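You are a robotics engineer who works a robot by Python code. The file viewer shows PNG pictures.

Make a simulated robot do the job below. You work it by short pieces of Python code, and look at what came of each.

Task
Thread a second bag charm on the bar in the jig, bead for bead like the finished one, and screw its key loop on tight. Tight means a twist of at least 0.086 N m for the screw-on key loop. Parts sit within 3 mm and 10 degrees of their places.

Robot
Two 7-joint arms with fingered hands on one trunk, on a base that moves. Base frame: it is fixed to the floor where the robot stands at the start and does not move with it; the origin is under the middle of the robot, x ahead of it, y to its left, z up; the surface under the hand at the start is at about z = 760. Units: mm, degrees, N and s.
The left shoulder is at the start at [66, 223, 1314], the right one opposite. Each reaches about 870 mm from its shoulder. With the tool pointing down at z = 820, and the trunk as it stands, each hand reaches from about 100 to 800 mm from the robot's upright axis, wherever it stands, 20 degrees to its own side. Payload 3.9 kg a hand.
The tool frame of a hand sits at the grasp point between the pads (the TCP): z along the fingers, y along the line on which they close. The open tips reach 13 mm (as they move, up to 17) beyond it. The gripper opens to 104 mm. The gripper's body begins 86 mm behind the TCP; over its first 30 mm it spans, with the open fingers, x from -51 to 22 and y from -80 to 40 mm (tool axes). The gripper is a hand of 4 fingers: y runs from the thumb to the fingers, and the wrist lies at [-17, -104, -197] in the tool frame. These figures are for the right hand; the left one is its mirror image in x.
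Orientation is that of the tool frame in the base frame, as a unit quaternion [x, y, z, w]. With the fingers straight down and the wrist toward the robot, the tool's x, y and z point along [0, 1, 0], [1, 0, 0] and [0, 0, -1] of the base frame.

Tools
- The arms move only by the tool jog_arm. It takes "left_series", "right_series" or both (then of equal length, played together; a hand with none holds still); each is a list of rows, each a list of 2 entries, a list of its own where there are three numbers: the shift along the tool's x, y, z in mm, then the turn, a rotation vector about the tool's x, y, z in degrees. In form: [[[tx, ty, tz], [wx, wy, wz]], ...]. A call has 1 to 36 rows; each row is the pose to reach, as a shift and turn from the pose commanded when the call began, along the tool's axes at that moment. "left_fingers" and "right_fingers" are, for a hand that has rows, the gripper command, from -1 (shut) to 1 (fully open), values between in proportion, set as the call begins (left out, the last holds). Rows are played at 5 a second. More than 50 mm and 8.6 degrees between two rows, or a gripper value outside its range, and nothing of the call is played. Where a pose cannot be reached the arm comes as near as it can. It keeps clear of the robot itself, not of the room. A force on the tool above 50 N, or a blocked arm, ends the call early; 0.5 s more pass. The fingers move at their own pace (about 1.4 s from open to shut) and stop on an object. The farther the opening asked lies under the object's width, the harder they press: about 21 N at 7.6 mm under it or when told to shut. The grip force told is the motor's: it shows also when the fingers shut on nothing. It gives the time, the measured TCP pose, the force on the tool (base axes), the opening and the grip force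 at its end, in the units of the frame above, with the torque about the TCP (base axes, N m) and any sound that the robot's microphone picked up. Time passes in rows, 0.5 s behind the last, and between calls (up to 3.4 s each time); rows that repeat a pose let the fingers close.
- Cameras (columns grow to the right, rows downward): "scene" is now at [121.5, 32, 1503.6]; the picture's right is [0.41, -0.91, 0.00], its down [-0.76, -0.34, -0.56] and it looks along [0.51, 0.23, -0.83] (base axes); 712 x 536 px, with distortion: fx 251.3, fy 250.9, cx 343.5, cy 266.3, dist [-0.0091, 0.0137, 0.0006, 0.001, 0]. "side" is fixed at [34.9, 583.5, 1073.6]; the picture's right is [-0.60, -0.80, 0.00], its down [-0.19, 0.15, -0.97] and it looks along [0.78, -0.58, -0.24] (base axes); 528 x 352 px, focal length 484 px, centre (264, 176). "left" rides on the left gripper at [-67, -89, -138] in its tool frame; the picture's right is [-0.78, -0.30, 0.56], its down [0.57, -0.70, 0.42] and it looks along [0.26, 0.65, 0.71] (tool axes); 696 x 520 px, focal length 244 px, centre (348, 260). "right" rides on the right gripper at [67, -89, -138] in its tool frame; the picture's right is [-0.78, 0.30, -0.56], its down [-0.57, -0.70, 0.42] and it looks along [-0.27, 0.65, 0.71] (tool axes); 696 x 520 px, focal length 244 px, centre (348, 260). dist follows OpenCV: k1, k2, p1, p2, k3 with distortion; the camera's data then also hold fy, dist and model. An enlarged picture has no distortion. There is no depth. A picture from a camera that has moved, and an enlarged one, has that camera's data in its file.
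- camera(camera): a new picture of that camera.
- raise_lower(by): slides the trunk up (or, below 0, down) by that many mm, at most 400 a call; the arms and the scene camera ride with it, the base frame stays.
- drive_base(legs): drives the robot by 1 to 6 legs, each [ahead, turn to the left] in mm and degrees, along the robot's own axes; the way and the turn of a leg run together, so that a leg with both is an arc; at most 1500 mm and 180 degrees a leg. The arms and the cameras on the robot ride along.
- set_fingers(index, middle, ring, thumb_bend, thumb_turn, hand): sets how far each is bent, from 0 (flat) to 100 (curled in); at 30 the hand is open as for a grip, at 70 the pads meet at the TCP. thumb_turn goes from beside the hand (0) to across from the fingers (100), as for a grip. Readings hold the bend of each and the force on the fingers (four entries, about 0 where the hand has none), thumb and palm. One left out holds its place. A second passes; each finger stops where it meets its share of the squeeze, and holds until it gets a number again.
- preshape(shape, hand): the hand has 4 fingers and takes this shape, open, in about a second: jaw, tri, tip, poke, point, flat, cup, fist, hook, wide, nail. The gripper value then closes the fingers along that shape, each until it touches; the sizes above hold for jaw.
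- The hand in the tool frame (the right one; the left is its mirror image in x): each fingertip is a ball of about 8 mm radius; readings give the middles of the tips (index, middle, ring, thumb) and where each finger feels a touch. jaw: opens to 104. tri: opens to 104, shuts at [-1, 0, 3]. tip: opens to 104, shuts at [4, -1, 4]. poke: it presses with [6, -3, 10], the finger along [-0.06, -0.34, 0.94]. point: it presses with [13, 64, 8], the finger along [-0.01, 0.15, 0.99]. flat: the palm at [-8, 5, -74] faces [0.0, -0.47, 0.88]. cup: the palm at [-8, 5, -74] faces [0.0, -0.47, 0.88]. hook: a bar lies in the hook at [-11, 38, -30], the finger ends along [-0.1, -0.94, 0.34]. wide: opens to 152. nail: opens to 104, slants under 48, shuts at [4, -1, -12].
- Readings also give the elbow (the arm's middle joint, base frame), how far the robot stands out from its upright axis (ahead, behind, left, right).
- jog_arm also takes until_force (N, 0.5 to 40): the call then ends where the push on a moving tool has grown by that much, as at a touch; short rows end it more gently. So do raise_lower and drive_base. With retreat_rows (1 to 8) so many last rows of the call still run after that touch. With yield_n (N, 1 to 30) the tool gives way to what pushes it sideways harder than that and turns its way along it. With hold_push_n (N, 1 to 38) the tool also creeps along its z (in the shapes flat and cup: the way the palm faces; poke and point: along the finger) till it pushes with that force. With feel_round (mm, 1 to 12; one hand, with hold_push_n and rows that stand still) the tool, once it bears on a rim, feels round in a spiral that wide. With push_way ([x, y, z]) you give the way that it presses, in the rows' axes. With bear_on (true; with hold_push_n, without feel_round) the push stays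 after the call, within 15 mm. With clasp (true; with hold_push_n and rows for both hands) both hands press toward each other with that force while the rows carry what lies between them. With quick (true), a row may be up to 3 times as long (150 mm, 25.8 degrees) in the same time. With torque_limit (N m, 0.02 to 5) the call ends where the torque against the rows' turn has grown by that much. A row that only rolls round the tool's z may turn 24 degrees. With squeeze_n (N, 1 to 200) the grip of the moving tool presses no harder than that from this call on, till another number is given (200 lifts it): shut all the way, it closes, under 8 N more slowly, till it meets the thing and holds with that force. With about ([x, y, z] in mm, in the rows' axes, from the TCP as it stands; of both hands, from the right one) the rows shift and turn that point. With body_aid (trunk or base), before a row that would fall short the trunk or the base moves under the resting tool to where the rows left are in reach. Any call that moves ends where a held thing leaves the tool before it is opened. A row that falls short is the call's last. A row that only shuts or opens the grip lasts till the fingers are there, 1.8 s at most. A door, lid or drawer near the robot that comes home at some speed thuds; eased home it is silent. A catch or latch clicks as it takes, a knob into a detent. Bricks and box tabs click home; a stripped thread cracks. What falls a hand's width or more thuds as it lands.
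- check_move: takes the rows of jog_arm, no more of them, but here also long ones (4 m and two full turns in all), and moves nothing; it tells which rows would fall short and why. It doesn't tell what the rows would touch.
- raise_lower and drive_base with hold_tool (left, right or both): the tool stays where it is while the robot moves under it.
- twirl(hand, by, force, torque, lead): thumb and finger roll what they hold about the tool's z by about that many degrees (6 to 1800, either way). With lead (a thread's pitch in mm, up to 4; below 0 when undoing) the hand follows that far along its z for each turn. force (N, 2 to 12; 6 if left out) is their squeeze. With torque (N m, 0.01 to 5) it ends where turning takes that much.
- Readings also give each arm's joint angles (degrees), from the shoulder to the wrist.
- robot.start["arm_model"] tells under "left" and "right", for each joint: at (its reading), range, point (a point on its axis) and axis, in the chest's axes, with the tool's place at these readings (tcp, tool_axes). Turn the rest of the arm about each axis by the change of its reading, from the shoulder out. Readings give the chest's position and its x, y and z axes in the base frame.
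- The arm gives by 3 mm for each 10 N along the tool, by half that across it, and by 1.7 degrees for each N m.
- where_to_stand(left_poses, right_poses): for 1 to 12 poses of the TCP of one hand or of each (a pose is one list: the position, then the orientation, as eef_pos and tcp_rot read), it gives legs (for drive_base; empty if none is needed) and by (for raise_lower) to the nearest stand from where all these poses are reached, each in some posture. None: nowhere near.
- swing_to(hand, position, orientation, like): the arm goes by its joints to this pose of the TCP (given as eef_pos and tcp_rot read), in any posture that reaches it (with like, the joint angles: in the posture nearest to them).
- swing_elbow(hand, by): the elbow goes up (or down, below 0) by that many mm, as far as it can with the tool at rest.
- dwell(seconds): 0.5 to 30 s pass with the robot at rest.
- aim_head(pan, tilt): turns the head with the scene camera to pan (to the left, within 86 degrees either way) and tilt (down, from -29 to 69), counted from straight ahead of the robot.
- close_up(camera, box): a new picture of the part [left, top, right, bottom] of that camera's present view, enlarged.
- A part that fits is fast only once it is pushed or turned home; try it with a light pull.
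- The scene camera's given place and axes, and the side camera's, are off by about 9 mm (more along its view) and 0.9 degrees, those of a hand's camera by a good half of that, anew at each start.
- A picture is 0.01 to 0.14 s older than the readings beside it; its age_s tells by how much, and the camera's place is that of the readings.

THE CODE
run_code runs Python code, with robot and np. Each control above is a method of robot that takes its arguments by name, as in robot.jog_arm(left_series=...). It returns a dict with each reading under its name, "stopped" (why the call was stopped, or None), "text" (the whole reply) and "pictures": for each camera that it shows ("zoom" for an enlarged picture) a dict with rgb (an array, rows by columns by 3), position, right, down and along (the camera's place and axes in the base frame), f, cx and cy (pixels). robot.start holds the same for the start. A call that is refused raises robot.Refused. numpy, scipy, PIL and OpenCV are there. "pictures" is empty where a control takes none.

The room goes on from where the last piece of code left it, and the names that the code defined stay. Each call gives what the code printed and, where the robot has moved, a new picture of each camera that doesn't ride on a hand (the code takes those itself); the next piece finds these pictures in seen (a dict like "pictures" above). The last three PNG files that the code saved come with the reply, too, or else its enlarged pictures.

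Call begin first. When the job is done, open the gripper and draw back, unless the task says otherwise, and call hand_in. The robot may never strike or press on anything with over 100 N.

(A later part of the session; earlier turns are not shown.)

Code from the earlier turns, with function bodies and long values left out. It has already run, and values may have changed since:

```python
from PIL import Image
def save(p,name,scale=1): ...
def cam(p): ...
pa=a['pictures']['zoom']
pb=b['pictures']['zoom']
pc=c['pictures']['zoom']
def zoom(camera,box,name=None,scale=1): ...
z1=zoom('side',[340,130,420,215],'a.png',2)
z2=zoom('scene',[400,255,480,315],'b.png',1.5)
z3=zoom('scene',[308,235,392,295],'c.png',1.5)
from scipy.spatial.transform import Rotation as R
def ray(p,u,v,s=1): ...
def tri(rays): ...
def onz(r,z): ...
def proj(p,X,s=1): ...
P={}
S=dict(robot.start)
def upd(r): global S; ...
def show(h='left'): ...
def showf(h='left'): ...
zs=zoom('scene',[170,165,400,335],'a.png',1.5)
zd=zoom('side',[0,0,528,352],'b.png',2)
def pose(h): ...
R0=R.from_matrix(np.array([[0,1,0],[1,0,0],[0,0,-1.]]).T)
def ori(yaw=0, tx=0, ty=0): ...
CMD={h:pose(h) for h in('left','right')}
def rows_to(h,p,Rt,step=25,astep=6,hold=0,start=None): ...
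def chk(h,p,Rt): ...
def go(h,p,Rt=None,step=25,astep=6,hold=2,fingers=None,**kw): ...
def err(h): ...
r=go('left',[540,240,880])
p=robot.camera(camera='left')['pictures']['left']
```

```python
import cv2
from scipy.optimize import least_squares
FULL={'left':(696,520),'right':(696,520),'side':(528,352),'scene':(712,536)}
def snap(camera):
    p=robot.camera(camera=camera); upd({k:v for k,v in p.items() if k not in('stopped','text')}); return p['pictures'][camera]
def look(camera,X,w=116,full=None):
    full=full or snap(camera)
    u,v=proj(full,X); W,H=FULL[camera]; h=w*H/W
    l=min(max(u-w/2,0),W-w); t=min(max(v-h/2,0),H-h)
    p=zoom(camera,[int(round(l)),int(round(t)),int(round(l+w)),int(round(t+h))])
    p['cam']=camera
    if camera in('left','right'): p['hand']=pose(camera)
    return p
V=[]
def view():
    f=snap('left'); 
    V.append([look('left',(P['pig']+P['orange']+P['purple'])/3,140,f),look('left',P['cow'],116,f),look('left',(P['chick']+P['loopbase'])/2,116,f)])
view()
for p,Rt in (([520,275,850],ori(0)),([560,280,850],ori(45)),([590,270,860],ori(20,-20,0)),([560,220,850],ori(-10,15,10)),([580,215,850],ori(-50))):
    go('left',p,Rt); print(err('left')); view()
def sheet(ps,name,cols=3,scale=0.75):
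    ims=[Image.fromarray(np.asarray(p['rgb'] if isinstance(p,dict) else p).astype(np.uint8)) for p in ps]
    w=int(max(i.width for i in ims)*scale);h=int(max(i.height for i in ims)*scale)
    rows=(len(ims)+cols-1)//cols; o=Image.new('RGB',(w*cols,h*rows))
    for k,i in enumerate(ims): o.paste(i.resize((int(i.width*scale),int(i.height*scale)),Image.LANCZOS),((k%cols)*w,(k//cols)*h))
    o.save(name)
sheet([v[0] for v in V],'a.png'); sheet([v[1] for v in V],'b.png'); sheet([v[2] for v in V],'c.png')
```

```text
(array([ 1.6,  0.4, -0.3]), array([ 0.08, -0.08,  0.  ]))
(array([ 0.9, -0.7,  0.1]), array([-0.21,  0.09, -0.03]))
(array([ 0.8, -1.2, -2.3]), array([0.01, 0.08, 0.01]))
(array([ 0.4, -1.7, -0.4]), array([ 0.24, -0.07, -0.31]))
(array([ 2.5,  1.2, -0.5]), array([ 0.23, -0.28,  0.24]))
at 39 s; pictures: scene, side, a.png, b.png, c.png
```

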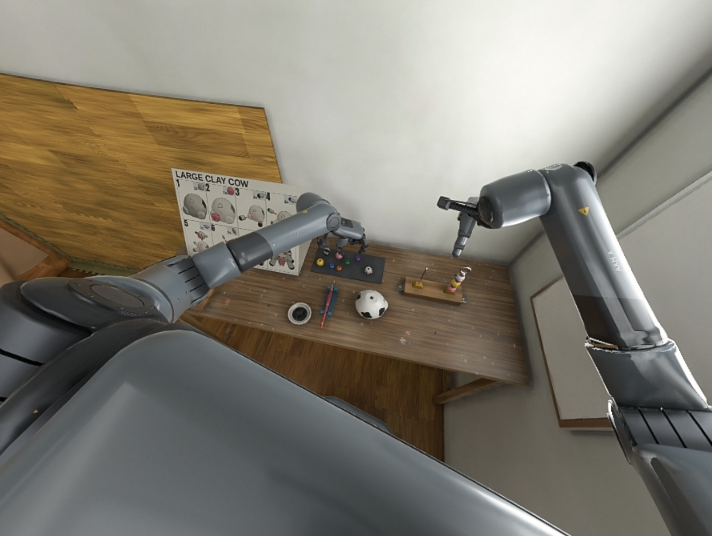

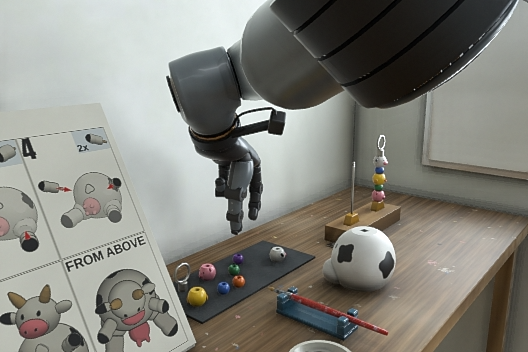

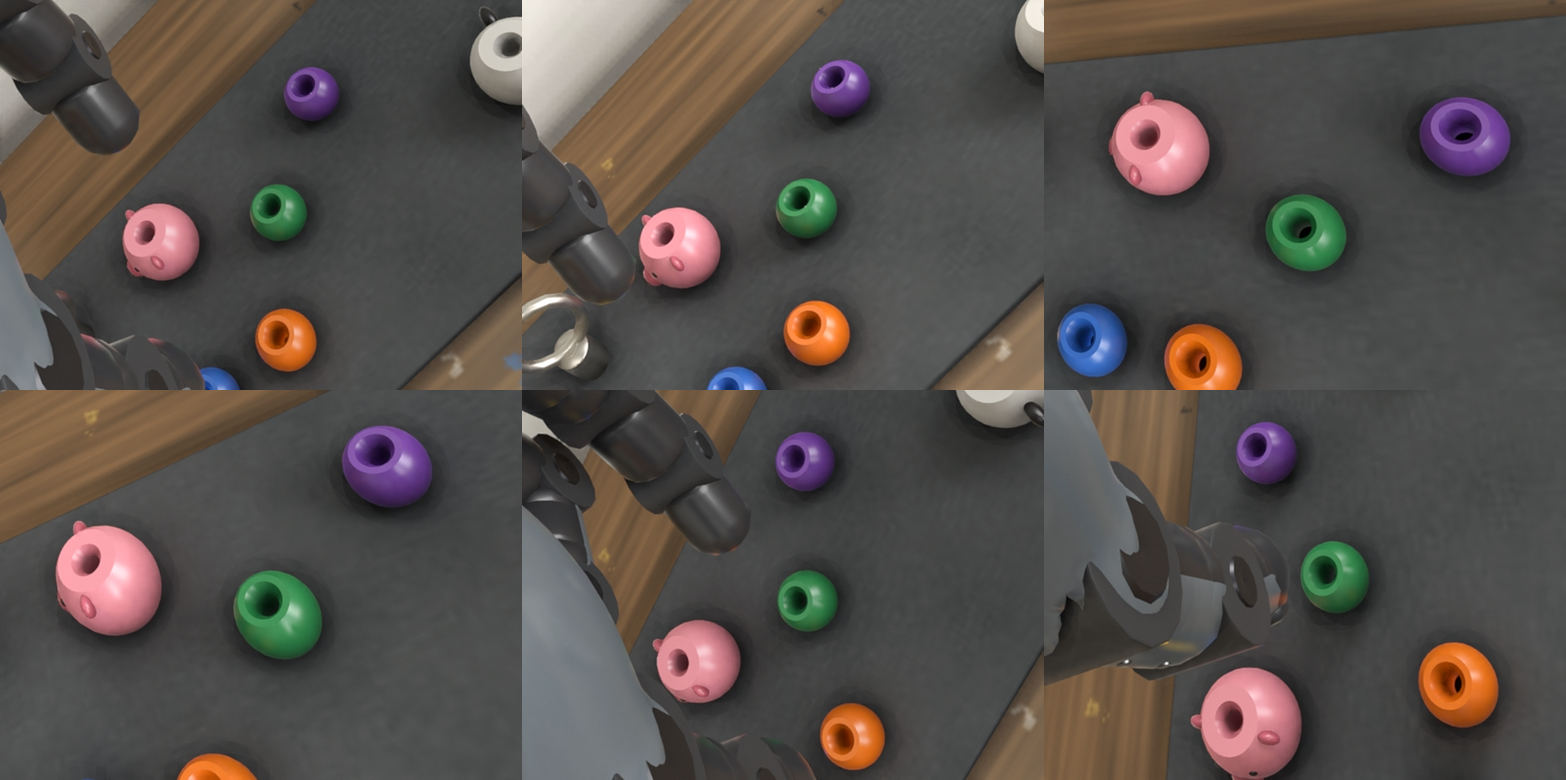

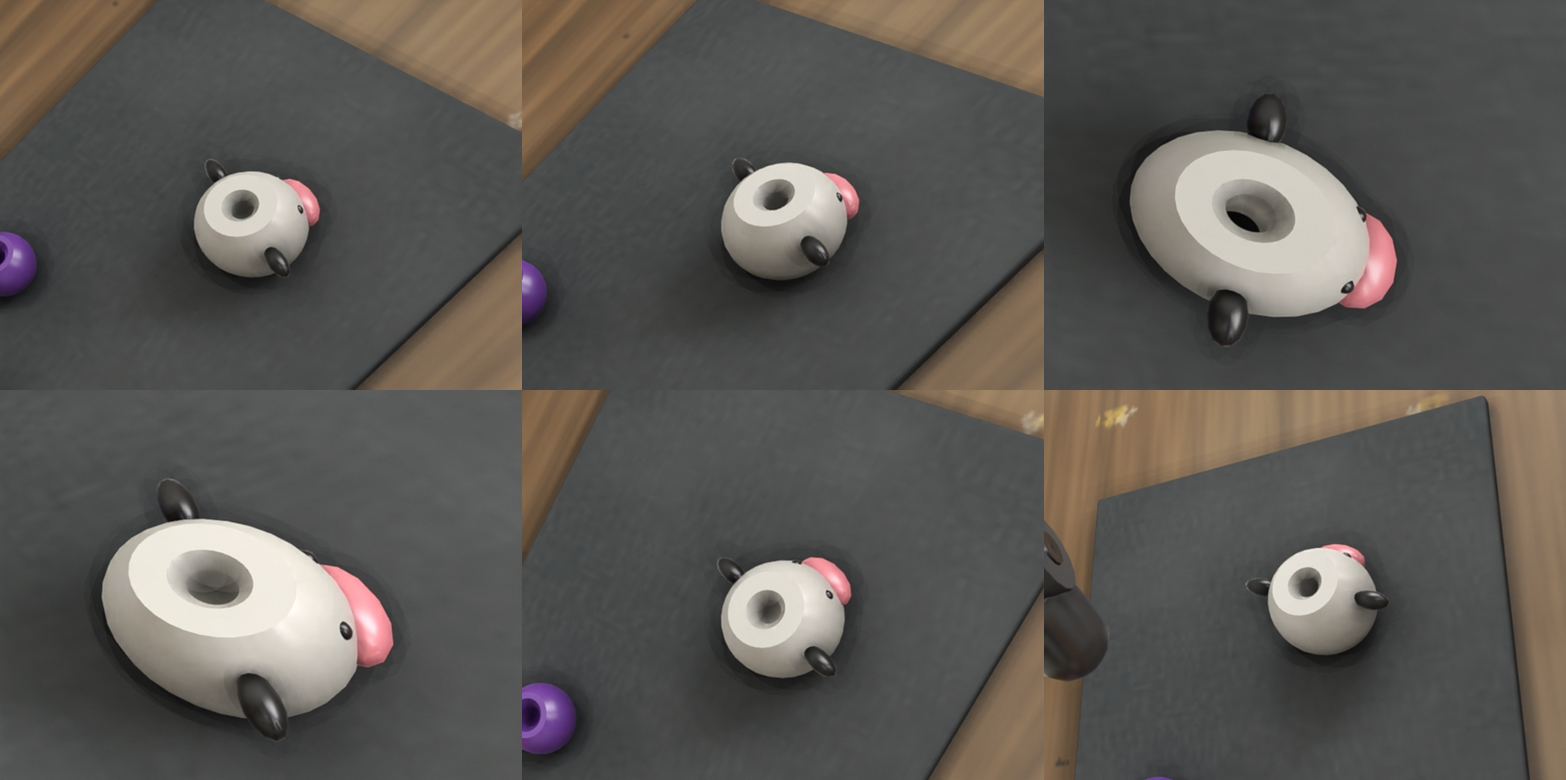

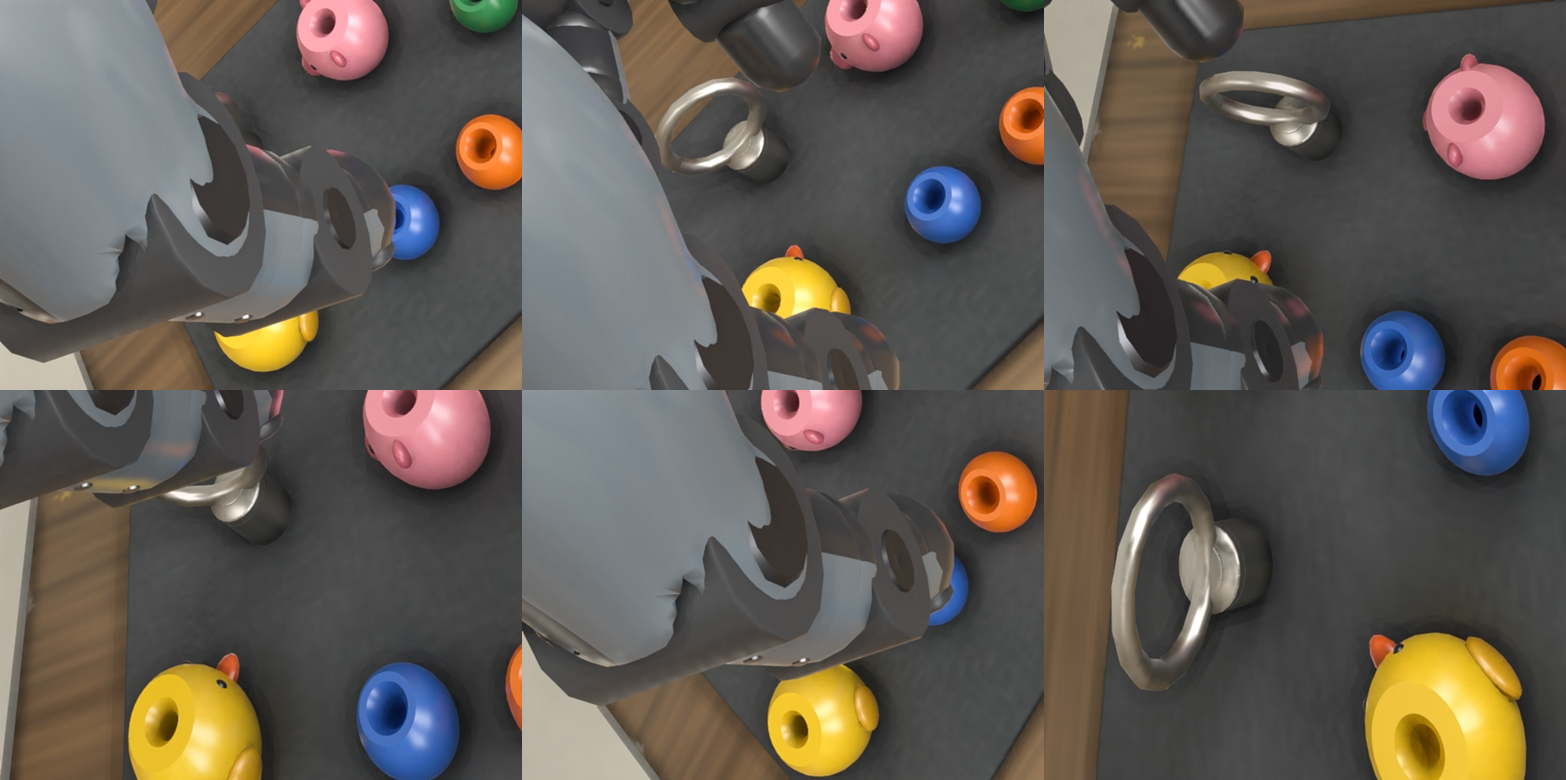

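```python
CAL={c:np.zeros(6) for c in FULL}
for z,c in((pa,'side'),(pb,'side'),(z1,'side'),(pc,'scene'),(z2,'scene'),(z3,'scene')): z['cam']=c
def camRT(p,cal=None):
    cal=CAL[p['cam']] if cal is None else cal
    M=np.array([p['right'],p['down'],p['along']],float).T
    U,_,Vt=np.linalg.svd(M); M=U@Vt
    return np.array(p['position'],float)+M@cal[:3], M@R.from_rotvec(np.radians(cal[3:6])).as_matrix()
def cdir(p,uv):
    uv=np.atleast_2d(uv).astype(float)
    d=np.c_[(uv[:,0]-p['cx'])/p['f'],(uv[:,1]-p['cy'])/p['f'],np.ones(len(uv))]
    return d/np.linalg.norm(d,axis=1,keepdims=True)
def cray(p,u,v,s=1,cal=None):
    o,M=camRT(p,cal); return o,M@cdir(p,[(u+.5)/s-.5,(v+.5)/s-.5])[0]
def cproj(p,X,cal=None):
    o,M=camRT(p,cal); v=(np.atleast_2d(X)-o)@M
    r=np.c_[p['cx']+p['f']*v[:,0]/v[:,2],p['cy']+p['f']*v[:,1]/v[:,2]]
    return r[0] if np.ndim(X)==1 else r
def cmask(p,n):
    im=np.asarray(p['rgb']).astype(np.uint8); hsv=cv2.cvtColor(cv2.GaussianBlur(im,(3,3),0),cv2.COLOR_RGB2HSV).astype(int)
    H,Sa,Vv=hsv[...,0],hsv[...,1],hsv[...,2]
    m={'purple':(H>125)&(H<150)&(Sa>60),'green':(H>55)&(H<85)&(Sa>70),'blue':(H>100)&(H<120)&(Sa>90),
       'orange':(H>5)&(H<17)&(Sa>150)&(Vv>90),'pig':((H>165)|(H<4))&(Sa>55)&(Vv>80),'chick':(H>18)&(H<30)&(Sa>140)&(Vv>100),'cow':(Sa<45)&(Vv>105)}[n]
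    return m.astype(np.uint8)
def fitbead(p,n,X,rad):
    m=cmask(p,n); m=cv2.morphologyEx(m,cv2.MORPH_OPEN,np.ones((3,3),np.uint8))
    cs,_=cv2.findContours(m,cv2.RETR_EXTERNAL,cv2.CHAIN_APPROX_NONE)
    uv=cproj(p,X); o,M=camRT(p); rp=p['f']*rad/np.linalg.norm(X-o)
    cs=[c[:,0] for c in cs if cv2.contourArea(c)>0.5*np.pi*rp**2]
    if not cs: return None
    c=min(cs,key=lambda c:np.linalg.norm(c.mean(0)-uv))
    if np.linalg.norm(c.mean(0)-uv)>2.5*rp: return None
    h,w=m.shape
    if c[:,0].min()<2 or c[:,1].min()<2 or c[:,0].max()>w-3 or c[:,1].max()>h-3: return None
    D=cdir(p,c); d0=D.mean(0); d0/=d0[2]
    def f(x):
        a=np.array([x[0],x[1],1]);a/=np.linalg.norm(a); return (np.arccos(np.clip(D@a,-1,1))-x[2])*p['f']
    s=least_squares(f,[d0[0],d0[1],rp/p['f']],loss='cauchy',f_scale=0.7)
    a=np.array([s.x[0],s.x[1],1]);a/=np.linalg.norm(a)
    return a,s.x[2],float(np.mean(np.abs(s.fun)<1.5))
RAD=dict(pig=12,chick=12,cow=12,purple=8.4,green=8.4,orange=8.4,blue=8.4)
OBS=[]
for i,v in enumerate(V):
    for p in v:
        for n in RAD:
            r=fitbead(p,n,P[n],RAD[n])
            if r and r[2]>0.55: OBS.append((i,p,n,)+r)
print(len(OBS),[(o[0],o[2],round(o[5],2)) for o in OBS])
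names=list(RAD)
def res(x):
    cal=x[:6]; X=x[6:6+21].reshape(-1,3); out=[]
    for i,p,n,a,ang,q in OBS:
        o,M=camRT(p,cal); v=(X[names.index(n)]-o)@M
        out+=list((v-a*(v@a)))
        out.append((np.linalg.norm(v)*np.sin(ang)-x[27+(RAD[n]<10)]))
    out+=list(cal[:3]/30)+list(cal[3:]/3)
    return np.array(out)
x0=np.r_[np.zeros(6),np.concatenate([P[n] for n in names]),12,8.4]
s=least_squares(res,x0,loss='soft_l1',f_scale=0.3)
print(s.x[:6],s.x[27:],np.sqrt(np.mean(s.fun**2)))
for k,n in enumerate(names): print(n,s.x[6+3*k:9+3*k])
print(s.fun[:-6].reshape(-1,4))
```

```text
33 [(0, 'pig', 0.83), (0, 'purple', 1.0), (0, 'green', 0.91), (0, 'orange', 1.0), (0, 'cow', 0.63), (0, 'blue', 0.66), (1, 'pig', 0.83), (1, 'purple', 1.0), (1, 'green', 0.9), (1, 'orange', 0.97), (1, 'cow', 0.58), (1, 'blue', 0.95), (2, 'pig', 0.86), (2, 'purple', 1.0), (2, 'green', 0.99), (2, 'blue', 0.92), (2, 'cow', 0.76), (2, 'pig', 0.86), (3, 'pig', 0.87), (3, 'purple', 1.0), (3, 'green', 0.92), (3, 'cow', 0.67), (4, 'pig', 0.89), (4, 'purple', 1.0), (4, 'green', 1.0), (4, 'orange', 0.97), (4, 'cow', 0.67), (4, 'chick', 0.64), (4, 'orange', 0.96), (5, 'purple', 1.0), (5, 'green', 0.89), (5, 'orange', 1.0), (5, 'cow', 0.56)]
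[-2.23  5.91 -1.3   1.02  0.12 -1.17] [11.83  8.43] 0.22501740994323324
pig [594.   270.12 776.29]
chick [539.1  313.5  778.82]
cow [580.63 152.7  778.66]
purple [611.08 205.59 773.53]
green [582.64 232.45 772.64]
orange [548.04 247.34 771.88]
blue [544.07 274.77 771.49]
[[ 0.08 -0.18  0.03  0.25]
 [ 0.31 -0.07 -0.07  0.11]
 [ 0.18 -0.14 -0.01 -0.  ]
 [ 0.12 -0.15  0.02 -0.07]
 [ 0.28  0.06 -0.12 -0.27]
 [ 0.   -0.02  0.01  0.02]
 [-0.56 -0.1   0.05  0.33]
 [-0.4   0.09  0.12  0.06]
 [-0.41 -0.03  0.09 -0.01]
 [-0.44 -0.07  0.11 -0.08]
 [-0.41  0.07  0.22 -0.2 ]
 [-0.51  0.03  0.07  0.03]
 [ 0.29  0.12 -0.09  0.23]
 [ 0.14 -0.02 -0.08  0.09]
 [ 0.27 -0.05 -0.1   0.03]
 [ 0.24  0.18 -0.11  0.06]
 [ 0.2  -0.43 -0.02 -0.19]
 [ 0.24  0.09 -0.08  0.2 ]
 [-0.8   0.72 -0.09  0.27]
 [-0.54  0.49  0.16  0.02]
 [-0.52  0.52 -0.01 -0.05]
 [-0.27 -0.23  0.35 -0.23]
 [-0.15  0.   -0.    0.22]
 [ 0.23 -0.01 -0.02  0.09]
 [ 0.11 -0.01 -0.01 -0.02]
 [ 0.05 -0.03  0.   -0.08]
 [ 0.3   0.07 -0.09 -0.21]
 [-0.   -0.    0.    0.  ]
 [ 0.01 -0.02  0.01 -0.07]
 [-0.26 -0.26  0.08  0.02]
 [-0.02 -0.02  0.01 -0.05]
 [ 0.31  0.09 -0.14 -0.1 ]
 [ 0.6  -0.08 -0.14 -0.51]]
at 39 s; pictures: none, as the robot has not moved
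```

```python
CAL['left']=s.x[:6].copy()
for k,n in enumerate(names): P[n]=s.x[6+3*k:9+3*k].copy()
for p,Rt in (([560,-260,1020],ori(0)),):
    chk('right',p,Rt)
go('right',[560,-260,1030],ori(0)); show('right')
go('left',[560,180,960],ori(-10))
VB=[]
def viewb():
    f=snap('left')
    VB.append([look('left',P['tip']+[-4,3,0],116,f),look('left',P['barbot']+[-4,3,0],116,f),look('left',P['fchick']+[-4,3,15],170,f)])
for p,Rt in (([560,40,950],ori(0)),([585,-15,950],ori(-30)),([570,-10,960],ori(30)),([610,-15,955],ori(-70))):
    go('left',p,Rt); print(err('left')); viewb()
sheet([v[0] for v in VB],'a.png',2,1); sheet([v[1] for v in VB],'b.png',2,1); sheet([v[2] for v in VB],'c.png',2,1)
```

```text
every row is in reach
right fingertips at the last pose, as now bent (base frame): [[618.0, -248.0, 1017.0], [619.0, -271.0, 1016.0], [618.0, -295.0, 1020.0], [499.0, -260.0, 1019.0]]
!! stopped/short: stopped in row 4 (right hand): the arm was blocked; the commanded pose is now the measured one [ 590.7  -97.  1038. ] [560, -260, 1030]
right pos [590.7, -97.0, 1038.0] q [0.705, 0.709, 0.001, 0.001] F [0.4, -1.0, -0.3] T [0.01, -0.03, 0.0] open 103.7 gf 0.0 stopped stopped in row 4 (right hand): the arm was blocked; the commanded pose is now the measured one
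(array([ 3.2, -1.9, -1.7]), array([-0.16, -0.16,  0.24]))
(array([ 1.6, -1.5, -1. ]), array([-0.08, -0.31,  0.16]))
!! stopped/short: None [579.7 -14.  954.3] [570, -10, 960]
(array([0., 0., 0.]), array([0., 0., 0.]))
(array([ 1.5, -0.1,  1. ]), array([-0.17, -0.38,  0.15]))
at 51 s; hardest press of base, trunk or arm so far: 53 N; pictures: scene, side, a.png, b.png, c.png
```

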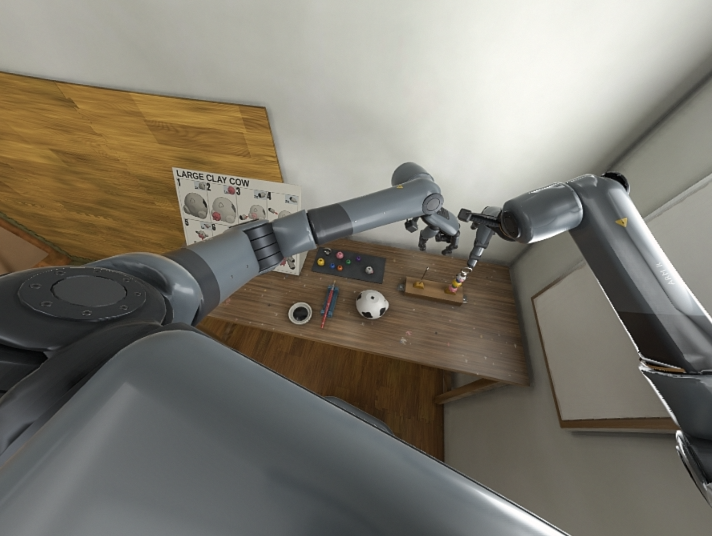

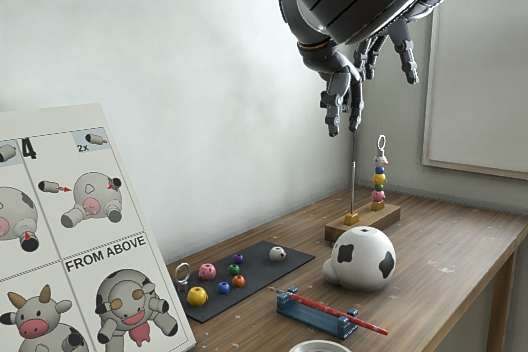

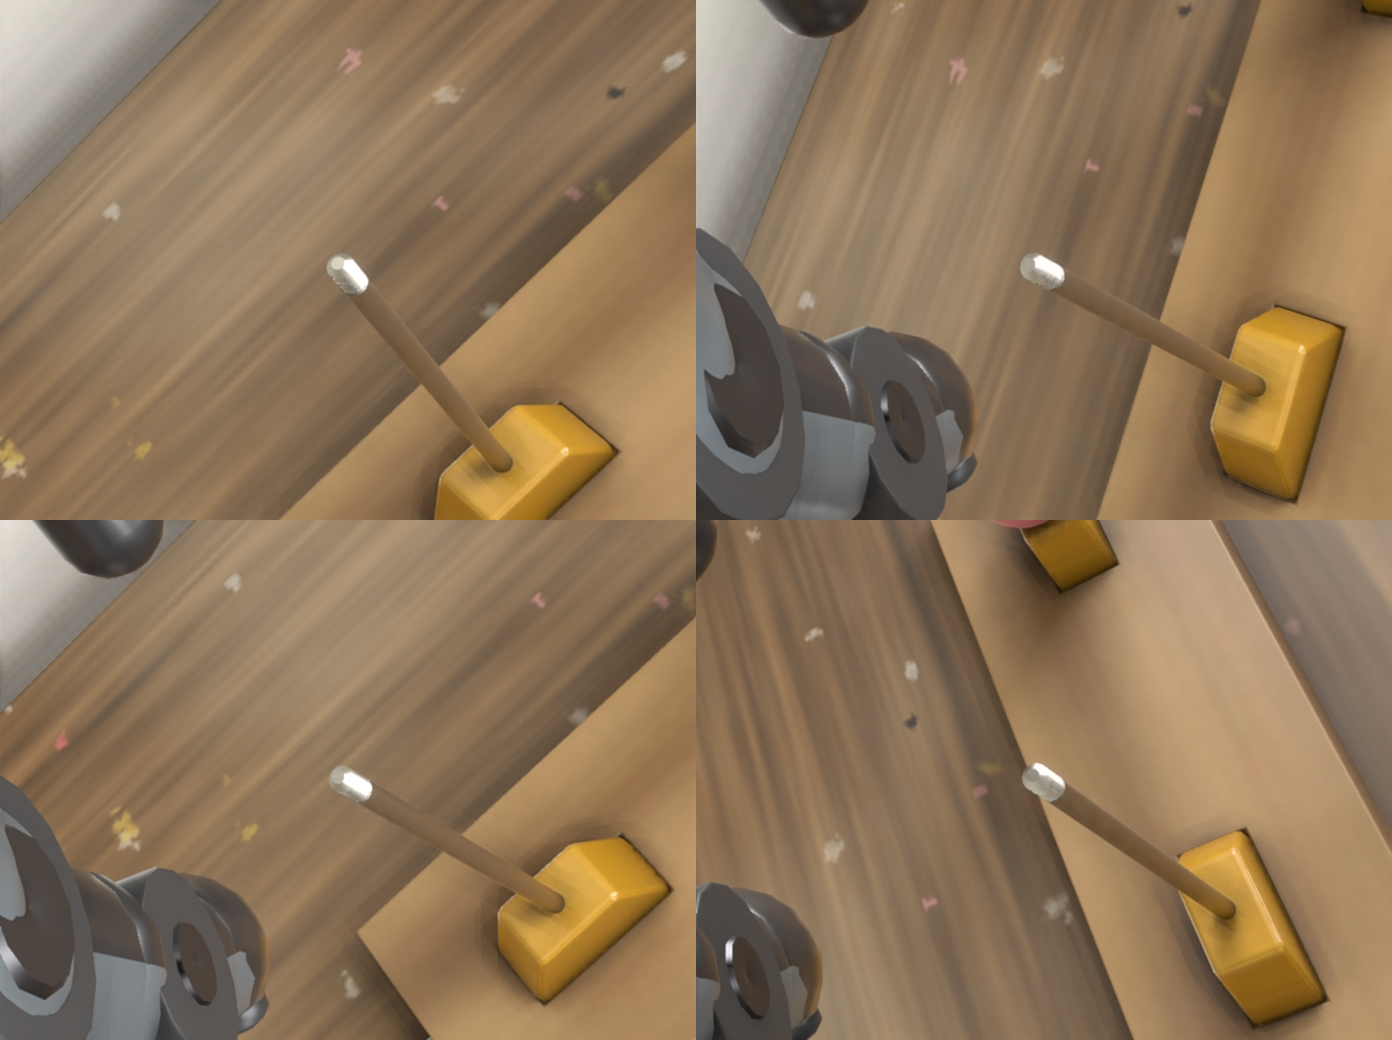

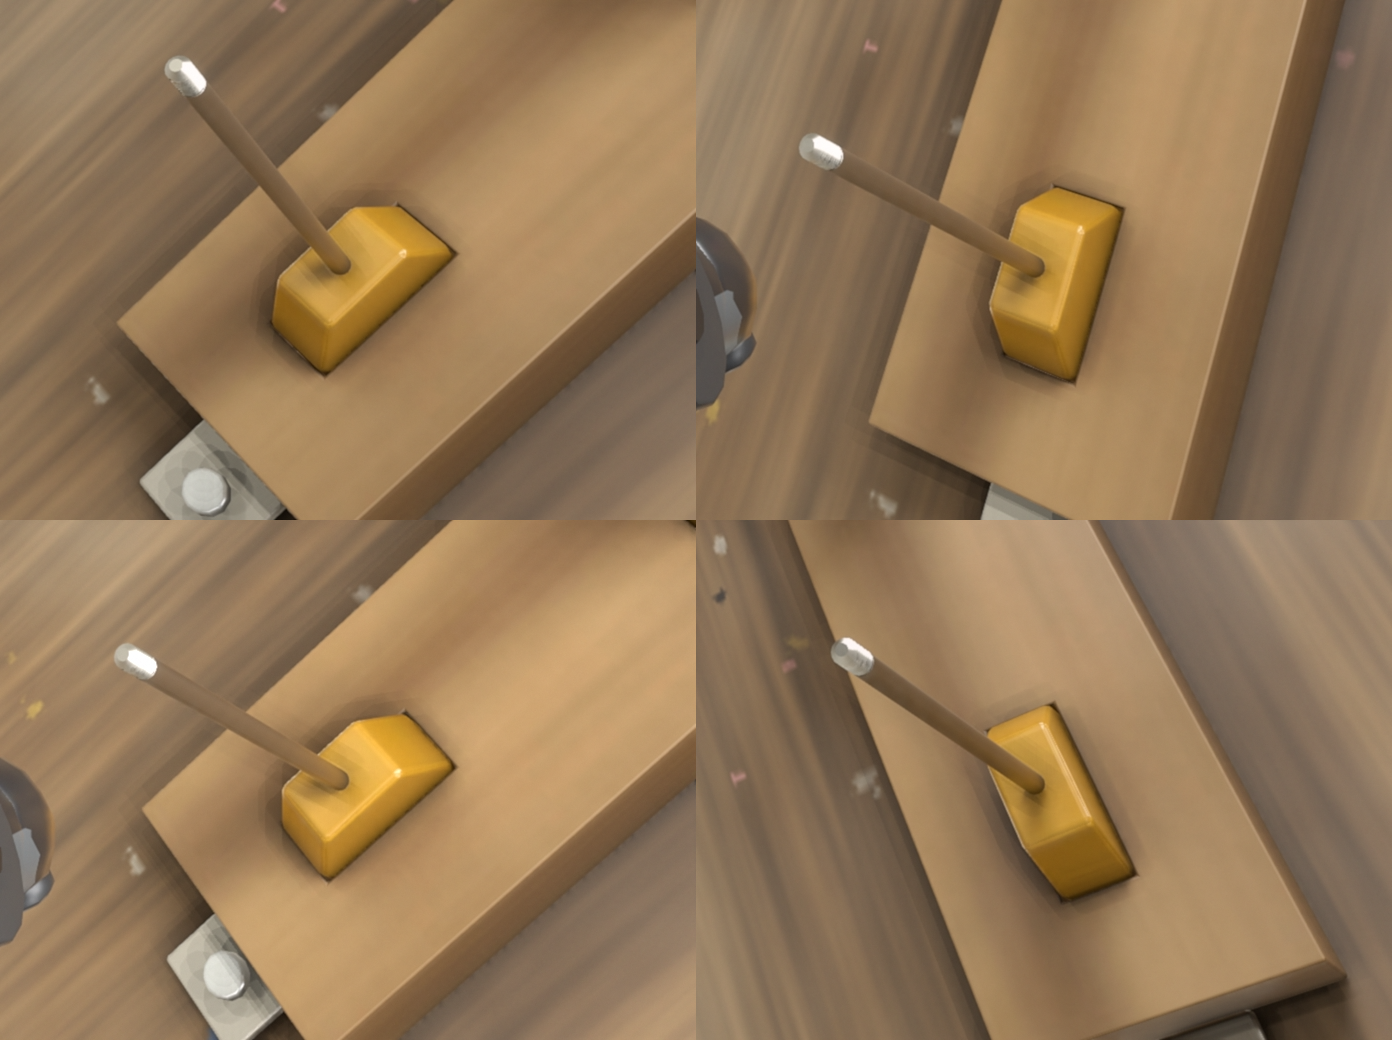

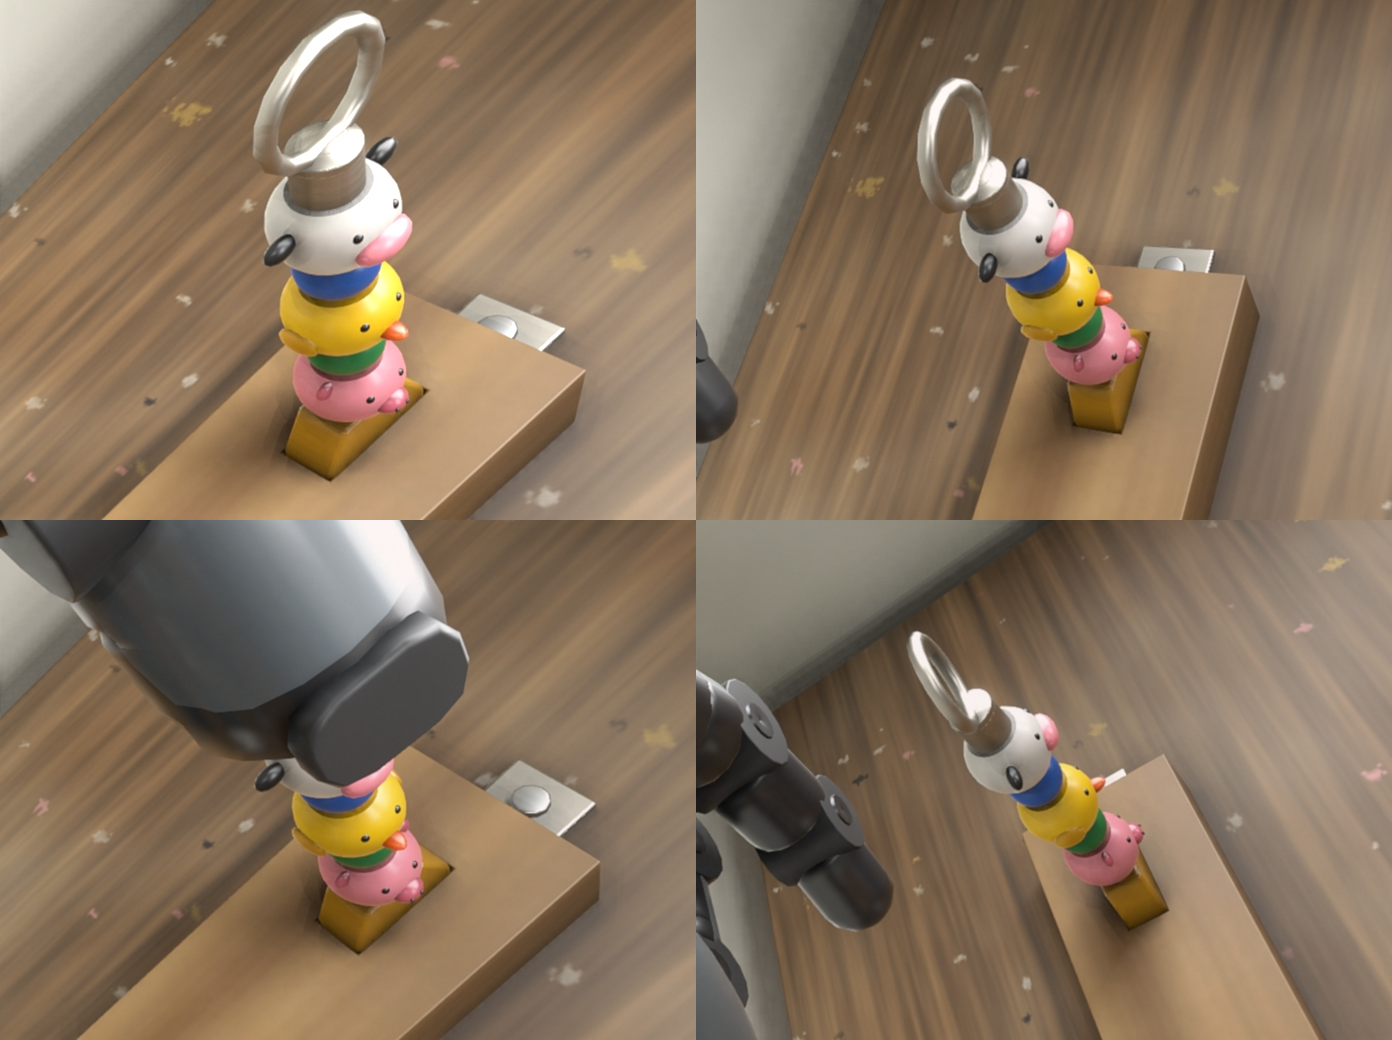

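```python
def go(h,p,Rt=None,step=25,astep=6,hold=2,fingers=None,ok=False,**kw):
    Rt=CMD[h][1] if Rt is None else Rt
    rows=rows_to(h,p,Rt,step,astep,hold)
    assert len(rows)<=36,len(rows)
    a={h+'_series':rows}; a.update(kw)
    if fingers is not None: a[h+'_fingers']=fingers
    r=upd(robot.jog_arm(**a))
    pm,rm=pose(h)
    if r['stopped'] is None and np.linalg.norm(pm-np.array(p))<6: CMD[h]=(np.array(p,float),Rt)
    else:
        CMD[h]=(pm,rm); print('!! stopped/short:',r['stopped'],pm,p)
        if not ok: print(r['text']); raise RuntimeError('stopped')
    return r
r=upd(robot.dwell(seconds=0.5)); print(r['text'])
zs=zoom('scene',[440,130,712,480],'a.png',1.5); zs['cam']='scene'; print(cam(zs))
save(snap('right'),'b.png',1.5)
```

```text
clock: 51.9
left_eef_pos: [611.3, -15.0, 955.8]
left_tcp_rot: [0.985, 0.175, 0.003, 0.002]
left_force: [0.6, -0.2, -0.6]
left_mean force: [-0.25, -0.26, 0.27]
left_wrist_torque: [-0.04, 0.01, 0.0]
left_opening: 41.1
left_gripper_force: 0.0
left_shape: tip
left_bend: [54.0, 93.0, 95.0, 54.0, 100.0]
left_finger forces: [0.0, 0.0, 0.0, 0.0, 0.1, 0.0]
left_fingertips: [[-9.1, 27.9, 4.7], [10.5, -3.0, -45.0], [30.2, -6.8, -53.9], [0.7, -29.9, 2.8]]
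left_joint angles: [45.2, 24.7, -45.5, 82.7, 62.7, -62.3, -23.1]
left_elbow: [304.1, 291.8, 1145.8]
right_eef_pos: [590.5, -95.0, 1037.6]
right_tcp_rot: [0.704, 0.71, 0.001, -0.003]
right_force: [-1.4, 0.4, 0.2]
right_mean force: [0.21, 0.17, -0.14]
right_wrist_torque: [-0.02, 0.0, 0.01]
right_opening: 103.7
right_gripper_force: 0.0
right_shape: jaw
right_bend: [30.0, 30.0, 30.0, 30.0, 98.0]
right_finger forces: [0.0, 0.0, 0.0, 0.0, 0.0, 0.0]
right_fingertips: [[11.8, 59.3, 3.0], [-11.3, 60.3, 3.9], [-35.2, 59.9, 0.2], [-0.6, -60.0, 1.0]]
right_joint angles: [37.9, 39.8, -29.8, 101.9, -148.5, 82.4, -138.4]
right_elbow: [270.6, -373.0, 1156.9]
the right forearm leant on something, up to 10 N
trunk travel left (down, up): [-766.0, 174.0]
robot x, y, heading: [0.6, 1.0, 0.0]
stands out: [668.0, 235.0, 373.0, 452.0]
chest position: [-0.2, 2.6, 1313.4]
chest axes: [[1.0, 0.0023, 0.0006], [-0.0023, 1.0, -0.0017], [-0.0006, 0.0017, 1.0]]
head pan, tilt: [24.1, 56.2]
hardest press of base, trunk or arm so far: 53 N
stops so far: 1
{'position': array([ 120.3,   34.6, 1503. ]), 'right': array([ 0.41, -0.91,  0.  ]), 'down': array([-0.76, -0.34, -0.56]), 'along': array([ 0.51,  0.23, -0.83]), 'f': 387.2, 'cx': 162.6, 'cy': 210.6, 'age_s': 0.04, 'cam': 'scene'}
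at 52 s; hardest press of base, trunk or arm so far: 53 N; pictures: scene, side, a.png, b.png
```

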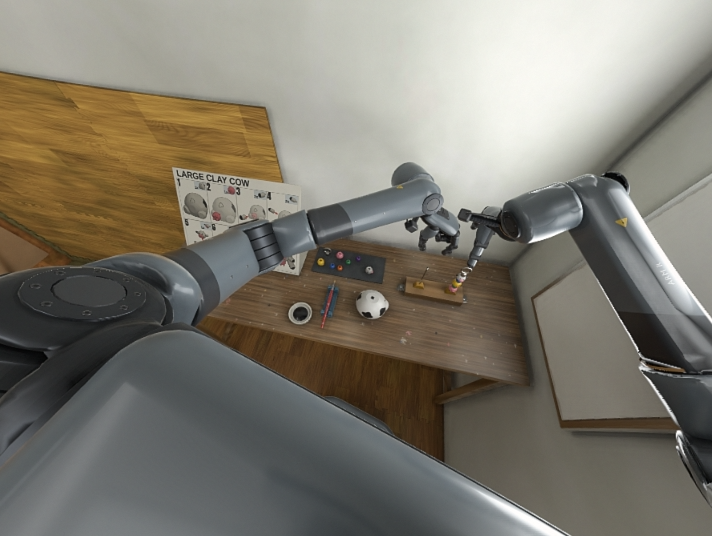

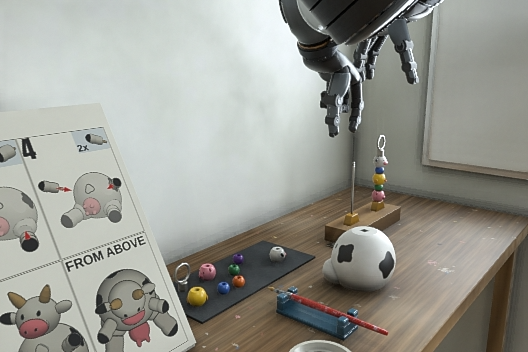

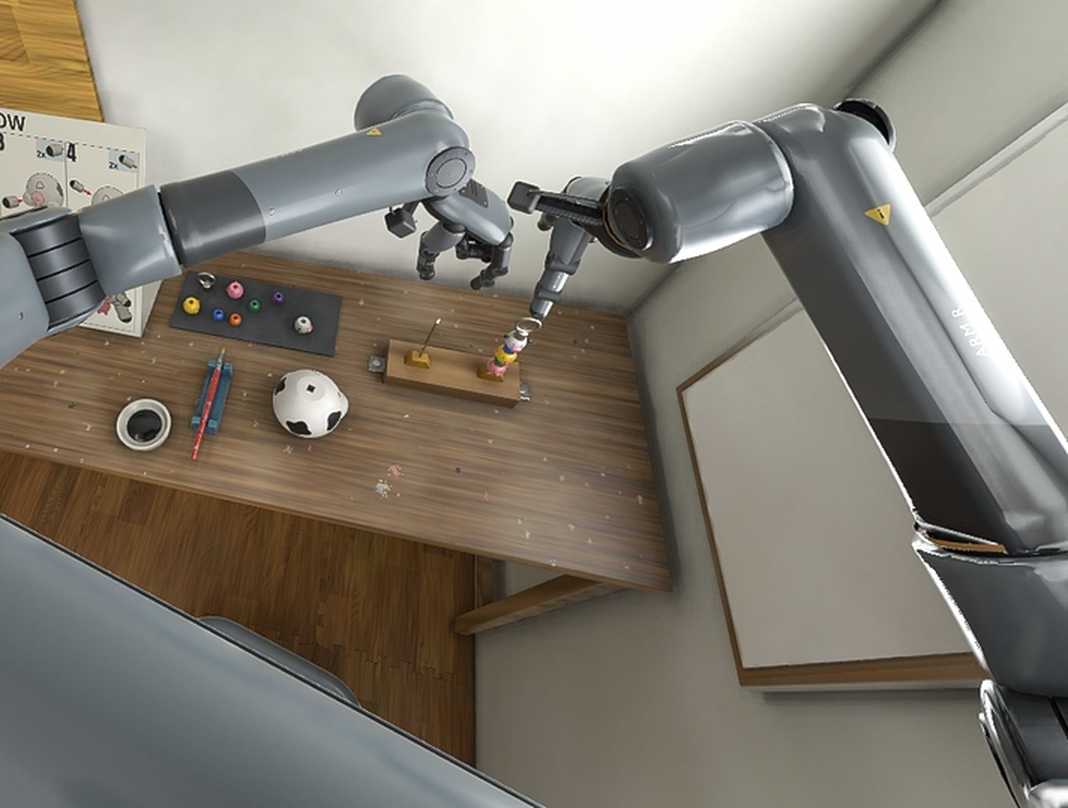

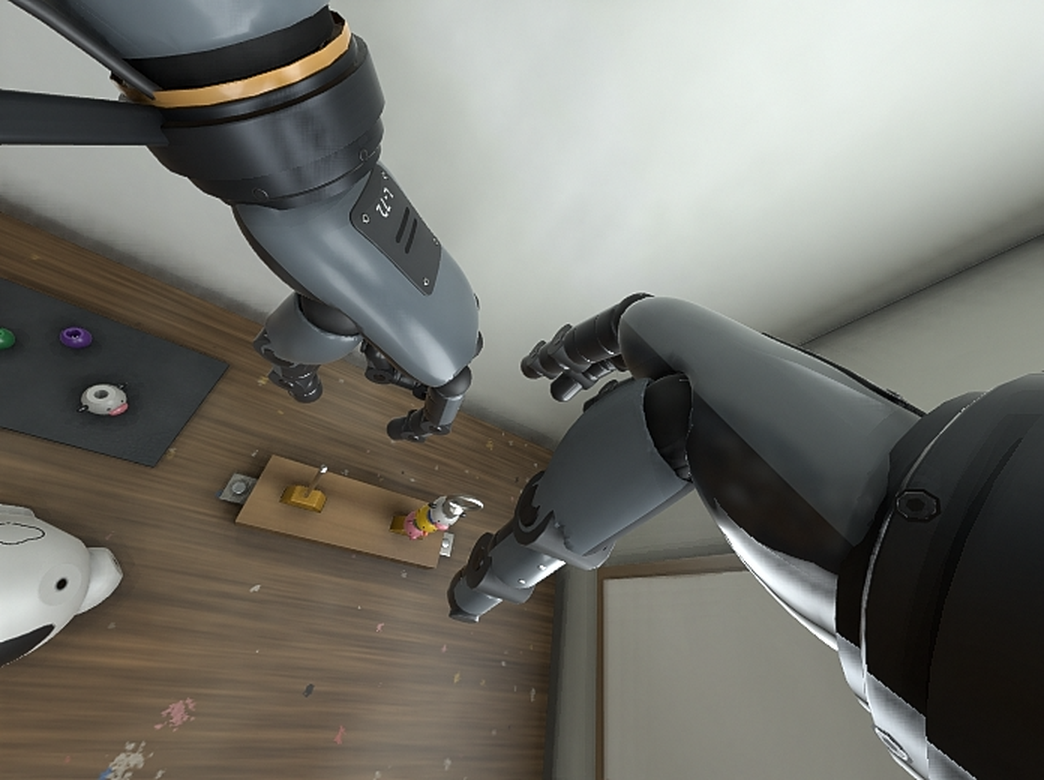

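```python
r=upd(robot.swing_elbow(hand='right',by=-60)); print(r['text'])
for uv in [(628,317),(671,591)]: print(onz(cray(zs,*uv,1.5),760))
```

```text
clock: 52.9
left_eef_pos: [610.5, -17.4, 955.5]
left_tcp_rot: [0.985, 0.175, 0.003, 0.001]
left_force: [-0.2, 0.1, -0.6]
left_wrist_torque: [0.03, 0.0, -0.01]
left_opening: 41.1
left_gripper_force: 0.1
left_shape: tip
left_bend: [54.0, 93.0, 95.0, 54.0, 100.0]
left_finger forces: [0.0, 0.0, 0.1, 0.0, 0.0, 0.1]
left_fingertips: [[-9.1, 27.9, 4.7], [10.5, -3.0, -45.0], [30.2, -6.8, -53.9], [0.7, -29.9, 2.8]]
left_joint angles: [45.3, 24.7, -45.5, 82.7, 62.7, -62.3, -23.1]
left_elbow: [304.1, 291.8, 1145.8]
right_eef_pos: [591.4, -96.5, 1037.3]
right_tcp_rot: [0.705, 0.71, 0.003, -0.003]
right_force: [-0.4, 0.5, -0.1]
right_wrist_torque: [-0.03, -0.02, 0.0]
right_opening: 103.7
right_gripper_force: 0.1
right_shape: jaw
right_bend: [30.0, 30.0, 30.0, 30.0, 98.0]
right_finger forces: [0.0, 0.1, 0.0, 0.1, 0.0, 0.0]
right_fingertips: [[11.8, 59.3, 3.0], [-11.3, 60.3, 3.9], [-35.2, 59.9, 0.2], [-0.6, -60.0, 1.0]]
right_joint angles: [28.5, 24.1, -15.2, 103.8, -162.3, 88.5, -152.9]
right_elbow: [246.3, -317.5, 1091.9]
the right forearm leant on something, up to 10 N
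trunk travel left (down, up): [-766.0, 174.0]
robot x, y, heading: [0.7, 1.0, 0.0]
stands out: [668.0, 235.0, 371.0, 391.0]
chest position: [0.6, -0.8, 1312.6]
chest axes: [[1.0, 0.0023, -0.0002], [-0.0023, 1.0, 0.0002], [0.0002, -0.0002, 1.0]]
head pan, tilt: [24.1, 56.2]
hardest press of base, trunk or arm so far: 53 N
stops so far: 1
[ 816.93 -302.12  760.  ]
[ 427.36 -376.74  760.  ]
at 53 s; hardest press of base, trunk or arm so far: 53 N; pictures: scene, side
```

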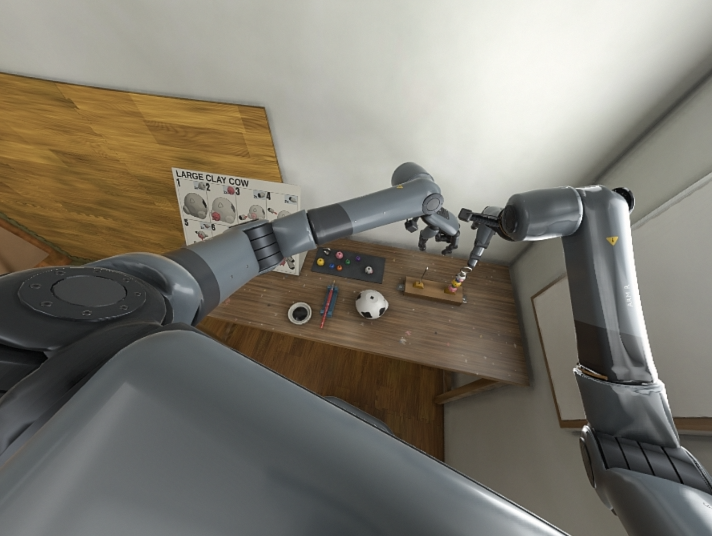

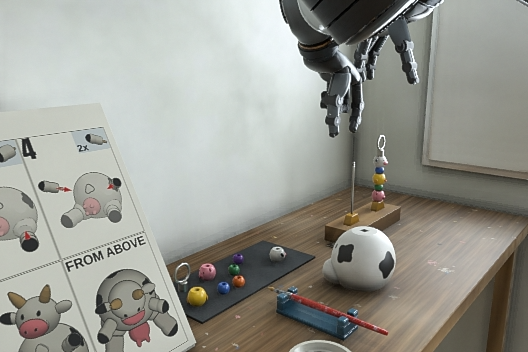

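```python
AM=robot.start['arm_model']
def fk(h,q,chest=None):
    m=AM[h]; chest=np.array(S['chest position']) if chest is None else chest
    Rm=np.eye(3);t=np.zeros(3);pts=[]
    for i in range(7):
        a=np.array(m['axis'][i]);a/=np.linalg.norm(a);pt=np.array(m['point'][i])
        pts.append(Rm@pt+t+chest)
        Ri=R.from_rotvec(a*np.radians(q[i]-m['at'][i])).as_matrix()
        t=Rm@(pt-Ri@pt)+t; Rm=Rm@Ri
    return Rm@np.array(m['tcp'])+t+chest,R.from_matrix(Rm@np.array(m['tool_axes']).T),np.array(pts)
for h in('left','right'):
    p,r_,pts=fk(h,S[h+'_joint angles']); print(p,pose(h)[0],(r_*pose(h)[1].inv()).as_rotvec(degrees=True)); print(pts)
def ik(h,p,Rt,q0,w=0.01,qref=None):
    rg=np.array(AM[h]['range']); qref=np.array(q0 if qref is None else qref,float)
    def f(q):
        a,b,_=fk(h,q); return np.r_[a-p,(b*Rt.inv()).as_rotvec(degrees=True)*3,w*(q-qref)]
    s=least_squares(f,np.clip(q0,rg[:,0]+1.1,rg[:,1]-1.1),bounds=(rg[:,0]+1,rg[:,1]-1)); return s.x,np.linalg.norm(s.fun[:6])
nb=np.array([-0.977,-0.213,0]); wb=np.array([664,403,0.])
nr=np.array([-0.19,0.982,0]); wr=np.array([270,-440,0.])
def handpts(h,p,Rt):
    sx=1 if h=='right' else -1
    pts=[[0,0,15],[25*sx,70,10],[-51*sx,70,10],[0,-70,10],[67*sx,-89,-138],[-51*sx,40,-90],[25*sx,40,-90]]
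    return p+Rt.apply(pts)
def clear(h,q):
    p,Rt,pts=fk(h,q); hp=handpts(h,p,Rt)
    return dict(tcp=p.round(0),el=pts[3].round(0),wr=pts[5].round(0),back=round(min(((hp-wb)@nb).min(),((pts[3:]-wb)@nb).min()-60)),right=round(min(((hp-wr)@nr).min()-15,((pts[3:]-wr)@nr).min()-75)),zmin=round(hp[:,2].min()))
q0=np.array(S['right_joint angles']); print(clear('right',q0))
for qq in ([-25,12,0,125,-160,60,-150],[-30,10,0,125,-150,80,-150],[-35,10,-5,130,-150,70,-140]):
    print(qq)
    for t in np.linspace(0,1,5): print('  ',clear('right',q0+(np.array(qq)-q0)*t))
```

```text
[611.69 -18.59 955.06] [610.5 -17.4 955.5] [ 0.05 -0.   -0.11]
[[  70.4   152.6  1312.7 ]
 [  85.03  220.31 1318.55]
 [ 146.16  249.08 1264.15]
 [ 305.45  292.13 1143.16]
 [ 394.42  222.68 1137.25]
 [ 590.49   85.23 1151.54]
 [ 602.1    54.13 1107.71]]
[ 591.11  -99.04 1037.09] [ 591.4  -96.5 1037.3] [ 0.03  0.11 -0.1 ]
[[  70.4  -154.4  1312.7 ]
 [  80.24 -223.2  1315.05]
 [ 121.29 -255.52 1245.87]
 [ 242.91 -319.79 1094.4 ]
 [ 341.83 -278.33 1130.08]
 [ 487.22 -118.17 1233.64]
 [ 520.23 -117.6  1189.68]]
{'tcp': array([ 591.,  -99., 1037.]), 'el': array([ 243., -320., 1094.]), 'wr': array([ 487., -118., 1234.]), 'back': 104, 'right': 48, 'zmin': 1022}
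[-25, 12, 0, 125, -160, 60, -150]
   {'tcp': array([ 591.,  -99., 1037.]), 'el': array([ 243., -320., 1094.]), 'wr': array([ 487., -118., 1234.]), 'back': 104, 'right': 48, 'zmin': 1022}
   {'tcp': array([ 554., -101.,  990.]), 'el': array([ 179., -317., 1058.]), 'wr': array([ 452., -144., 1183.]), 'back': 140, 'right': 63, 'zmin': 970}
   {'tcp': array([ 515., -112.,  954.]), 'el': array([ 109., -309., 1038.]), 'wr': array([ 409., -172., 1141.]), 'back': 180, 'right': 83, 'zmin': 927}
   {'tcp': array([ 475., -134.,  928.]), 'el': array([  37., -297., 1033.]), 'wr': array([ 360., -199., 1108.]), 'back': 225, 'right': 96, 'zmin': 896}
   {'tcp': array([ 431., -167.,  910.]), 'el': array([ -33., -279., 1045.]), 'wr': array([ 306., -224., 1086.]), 'back': 276, 'right': 113, 'zmin': 875}
[-30, 10, 0, 125, -150, 80, -150]
   {'tcp': array([ 591.,  -99., 1037.]), 'el': array([ 243., -320., 1094.]), 'wr': array([ 487., -118., 1234.]), 'back': 104, 'right': 48, 'zmin': 1022}
   {'tcp': array([526., -98., 974.]), 'el': array([ 173., -315., 1055.]), 'wr': array([ 448., -145., 1178.]), 'back': 168, 'right': 66, 'zmin': 947}
   {'tcp': array([ 459., -103.,  930.]), 'el': array([  96., -305., 1035.]), 'wr': array([ 400., -173., 1133.]), 'back': 236, 'right': 88, 'zmin': 887}
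   {'tcp': array([ 392., -113.,  900.]), 'el': array([  17., -289., 1034.]), 'wr': array([ 345., -202., 1099.]), 'back': 305, 'right': 105, 'zmin': 845}
   {'tcp': array([ 326., -129.,  883.]), 'el': array([ -57., -266., 1053.]), 'wr': array([ 285., -229., 1078.]), 'back': 377, 'right': 126, 'zmin': 820}
[-35, 10, -5, 130, -150, 70, -140]
   {'tcp': array([ 591.,  -99., 1037.]), 'el': array([ 243., -320., 1094.]), 'wr': array([ 487., -118., 1234.]), 'back': 104, 'right': 48, 'zmin': 1022}
   {'tcp': array([523., -86., 974.]), 'el': array([ 166., -315., 1053.]), 'wr': array([ 438., -139., 1173.]), 'back': 168, 'right': 67, 'zmin': 946}
   {'tcp': array([454., -79., 934.]), 'el': array([  82., -304., 1034.]), 'wr': array([ 382., -161., 1129.]), 'back': 234, 'right': 94, 'zmin': 891}
   {'tcp': array([390., -80., 915.]), 'el': array([  -3., -286., 1038.]), 'wr': array([ 320., -182., 1101.]), 'back': 298, 'right': 118, 'zmin': 859}
   {'tcp': array([333., -91., 911.]), 'el': array([ -81., -260., 1064.]), 'wr': array([ 258., -203., 1089.]), 'back': 359, 'right': 144, 'zmin': 845}
at 53 s; hardest press of base, trunk or arm so far: 53 N; pictures: none, as the robot has not moved
```

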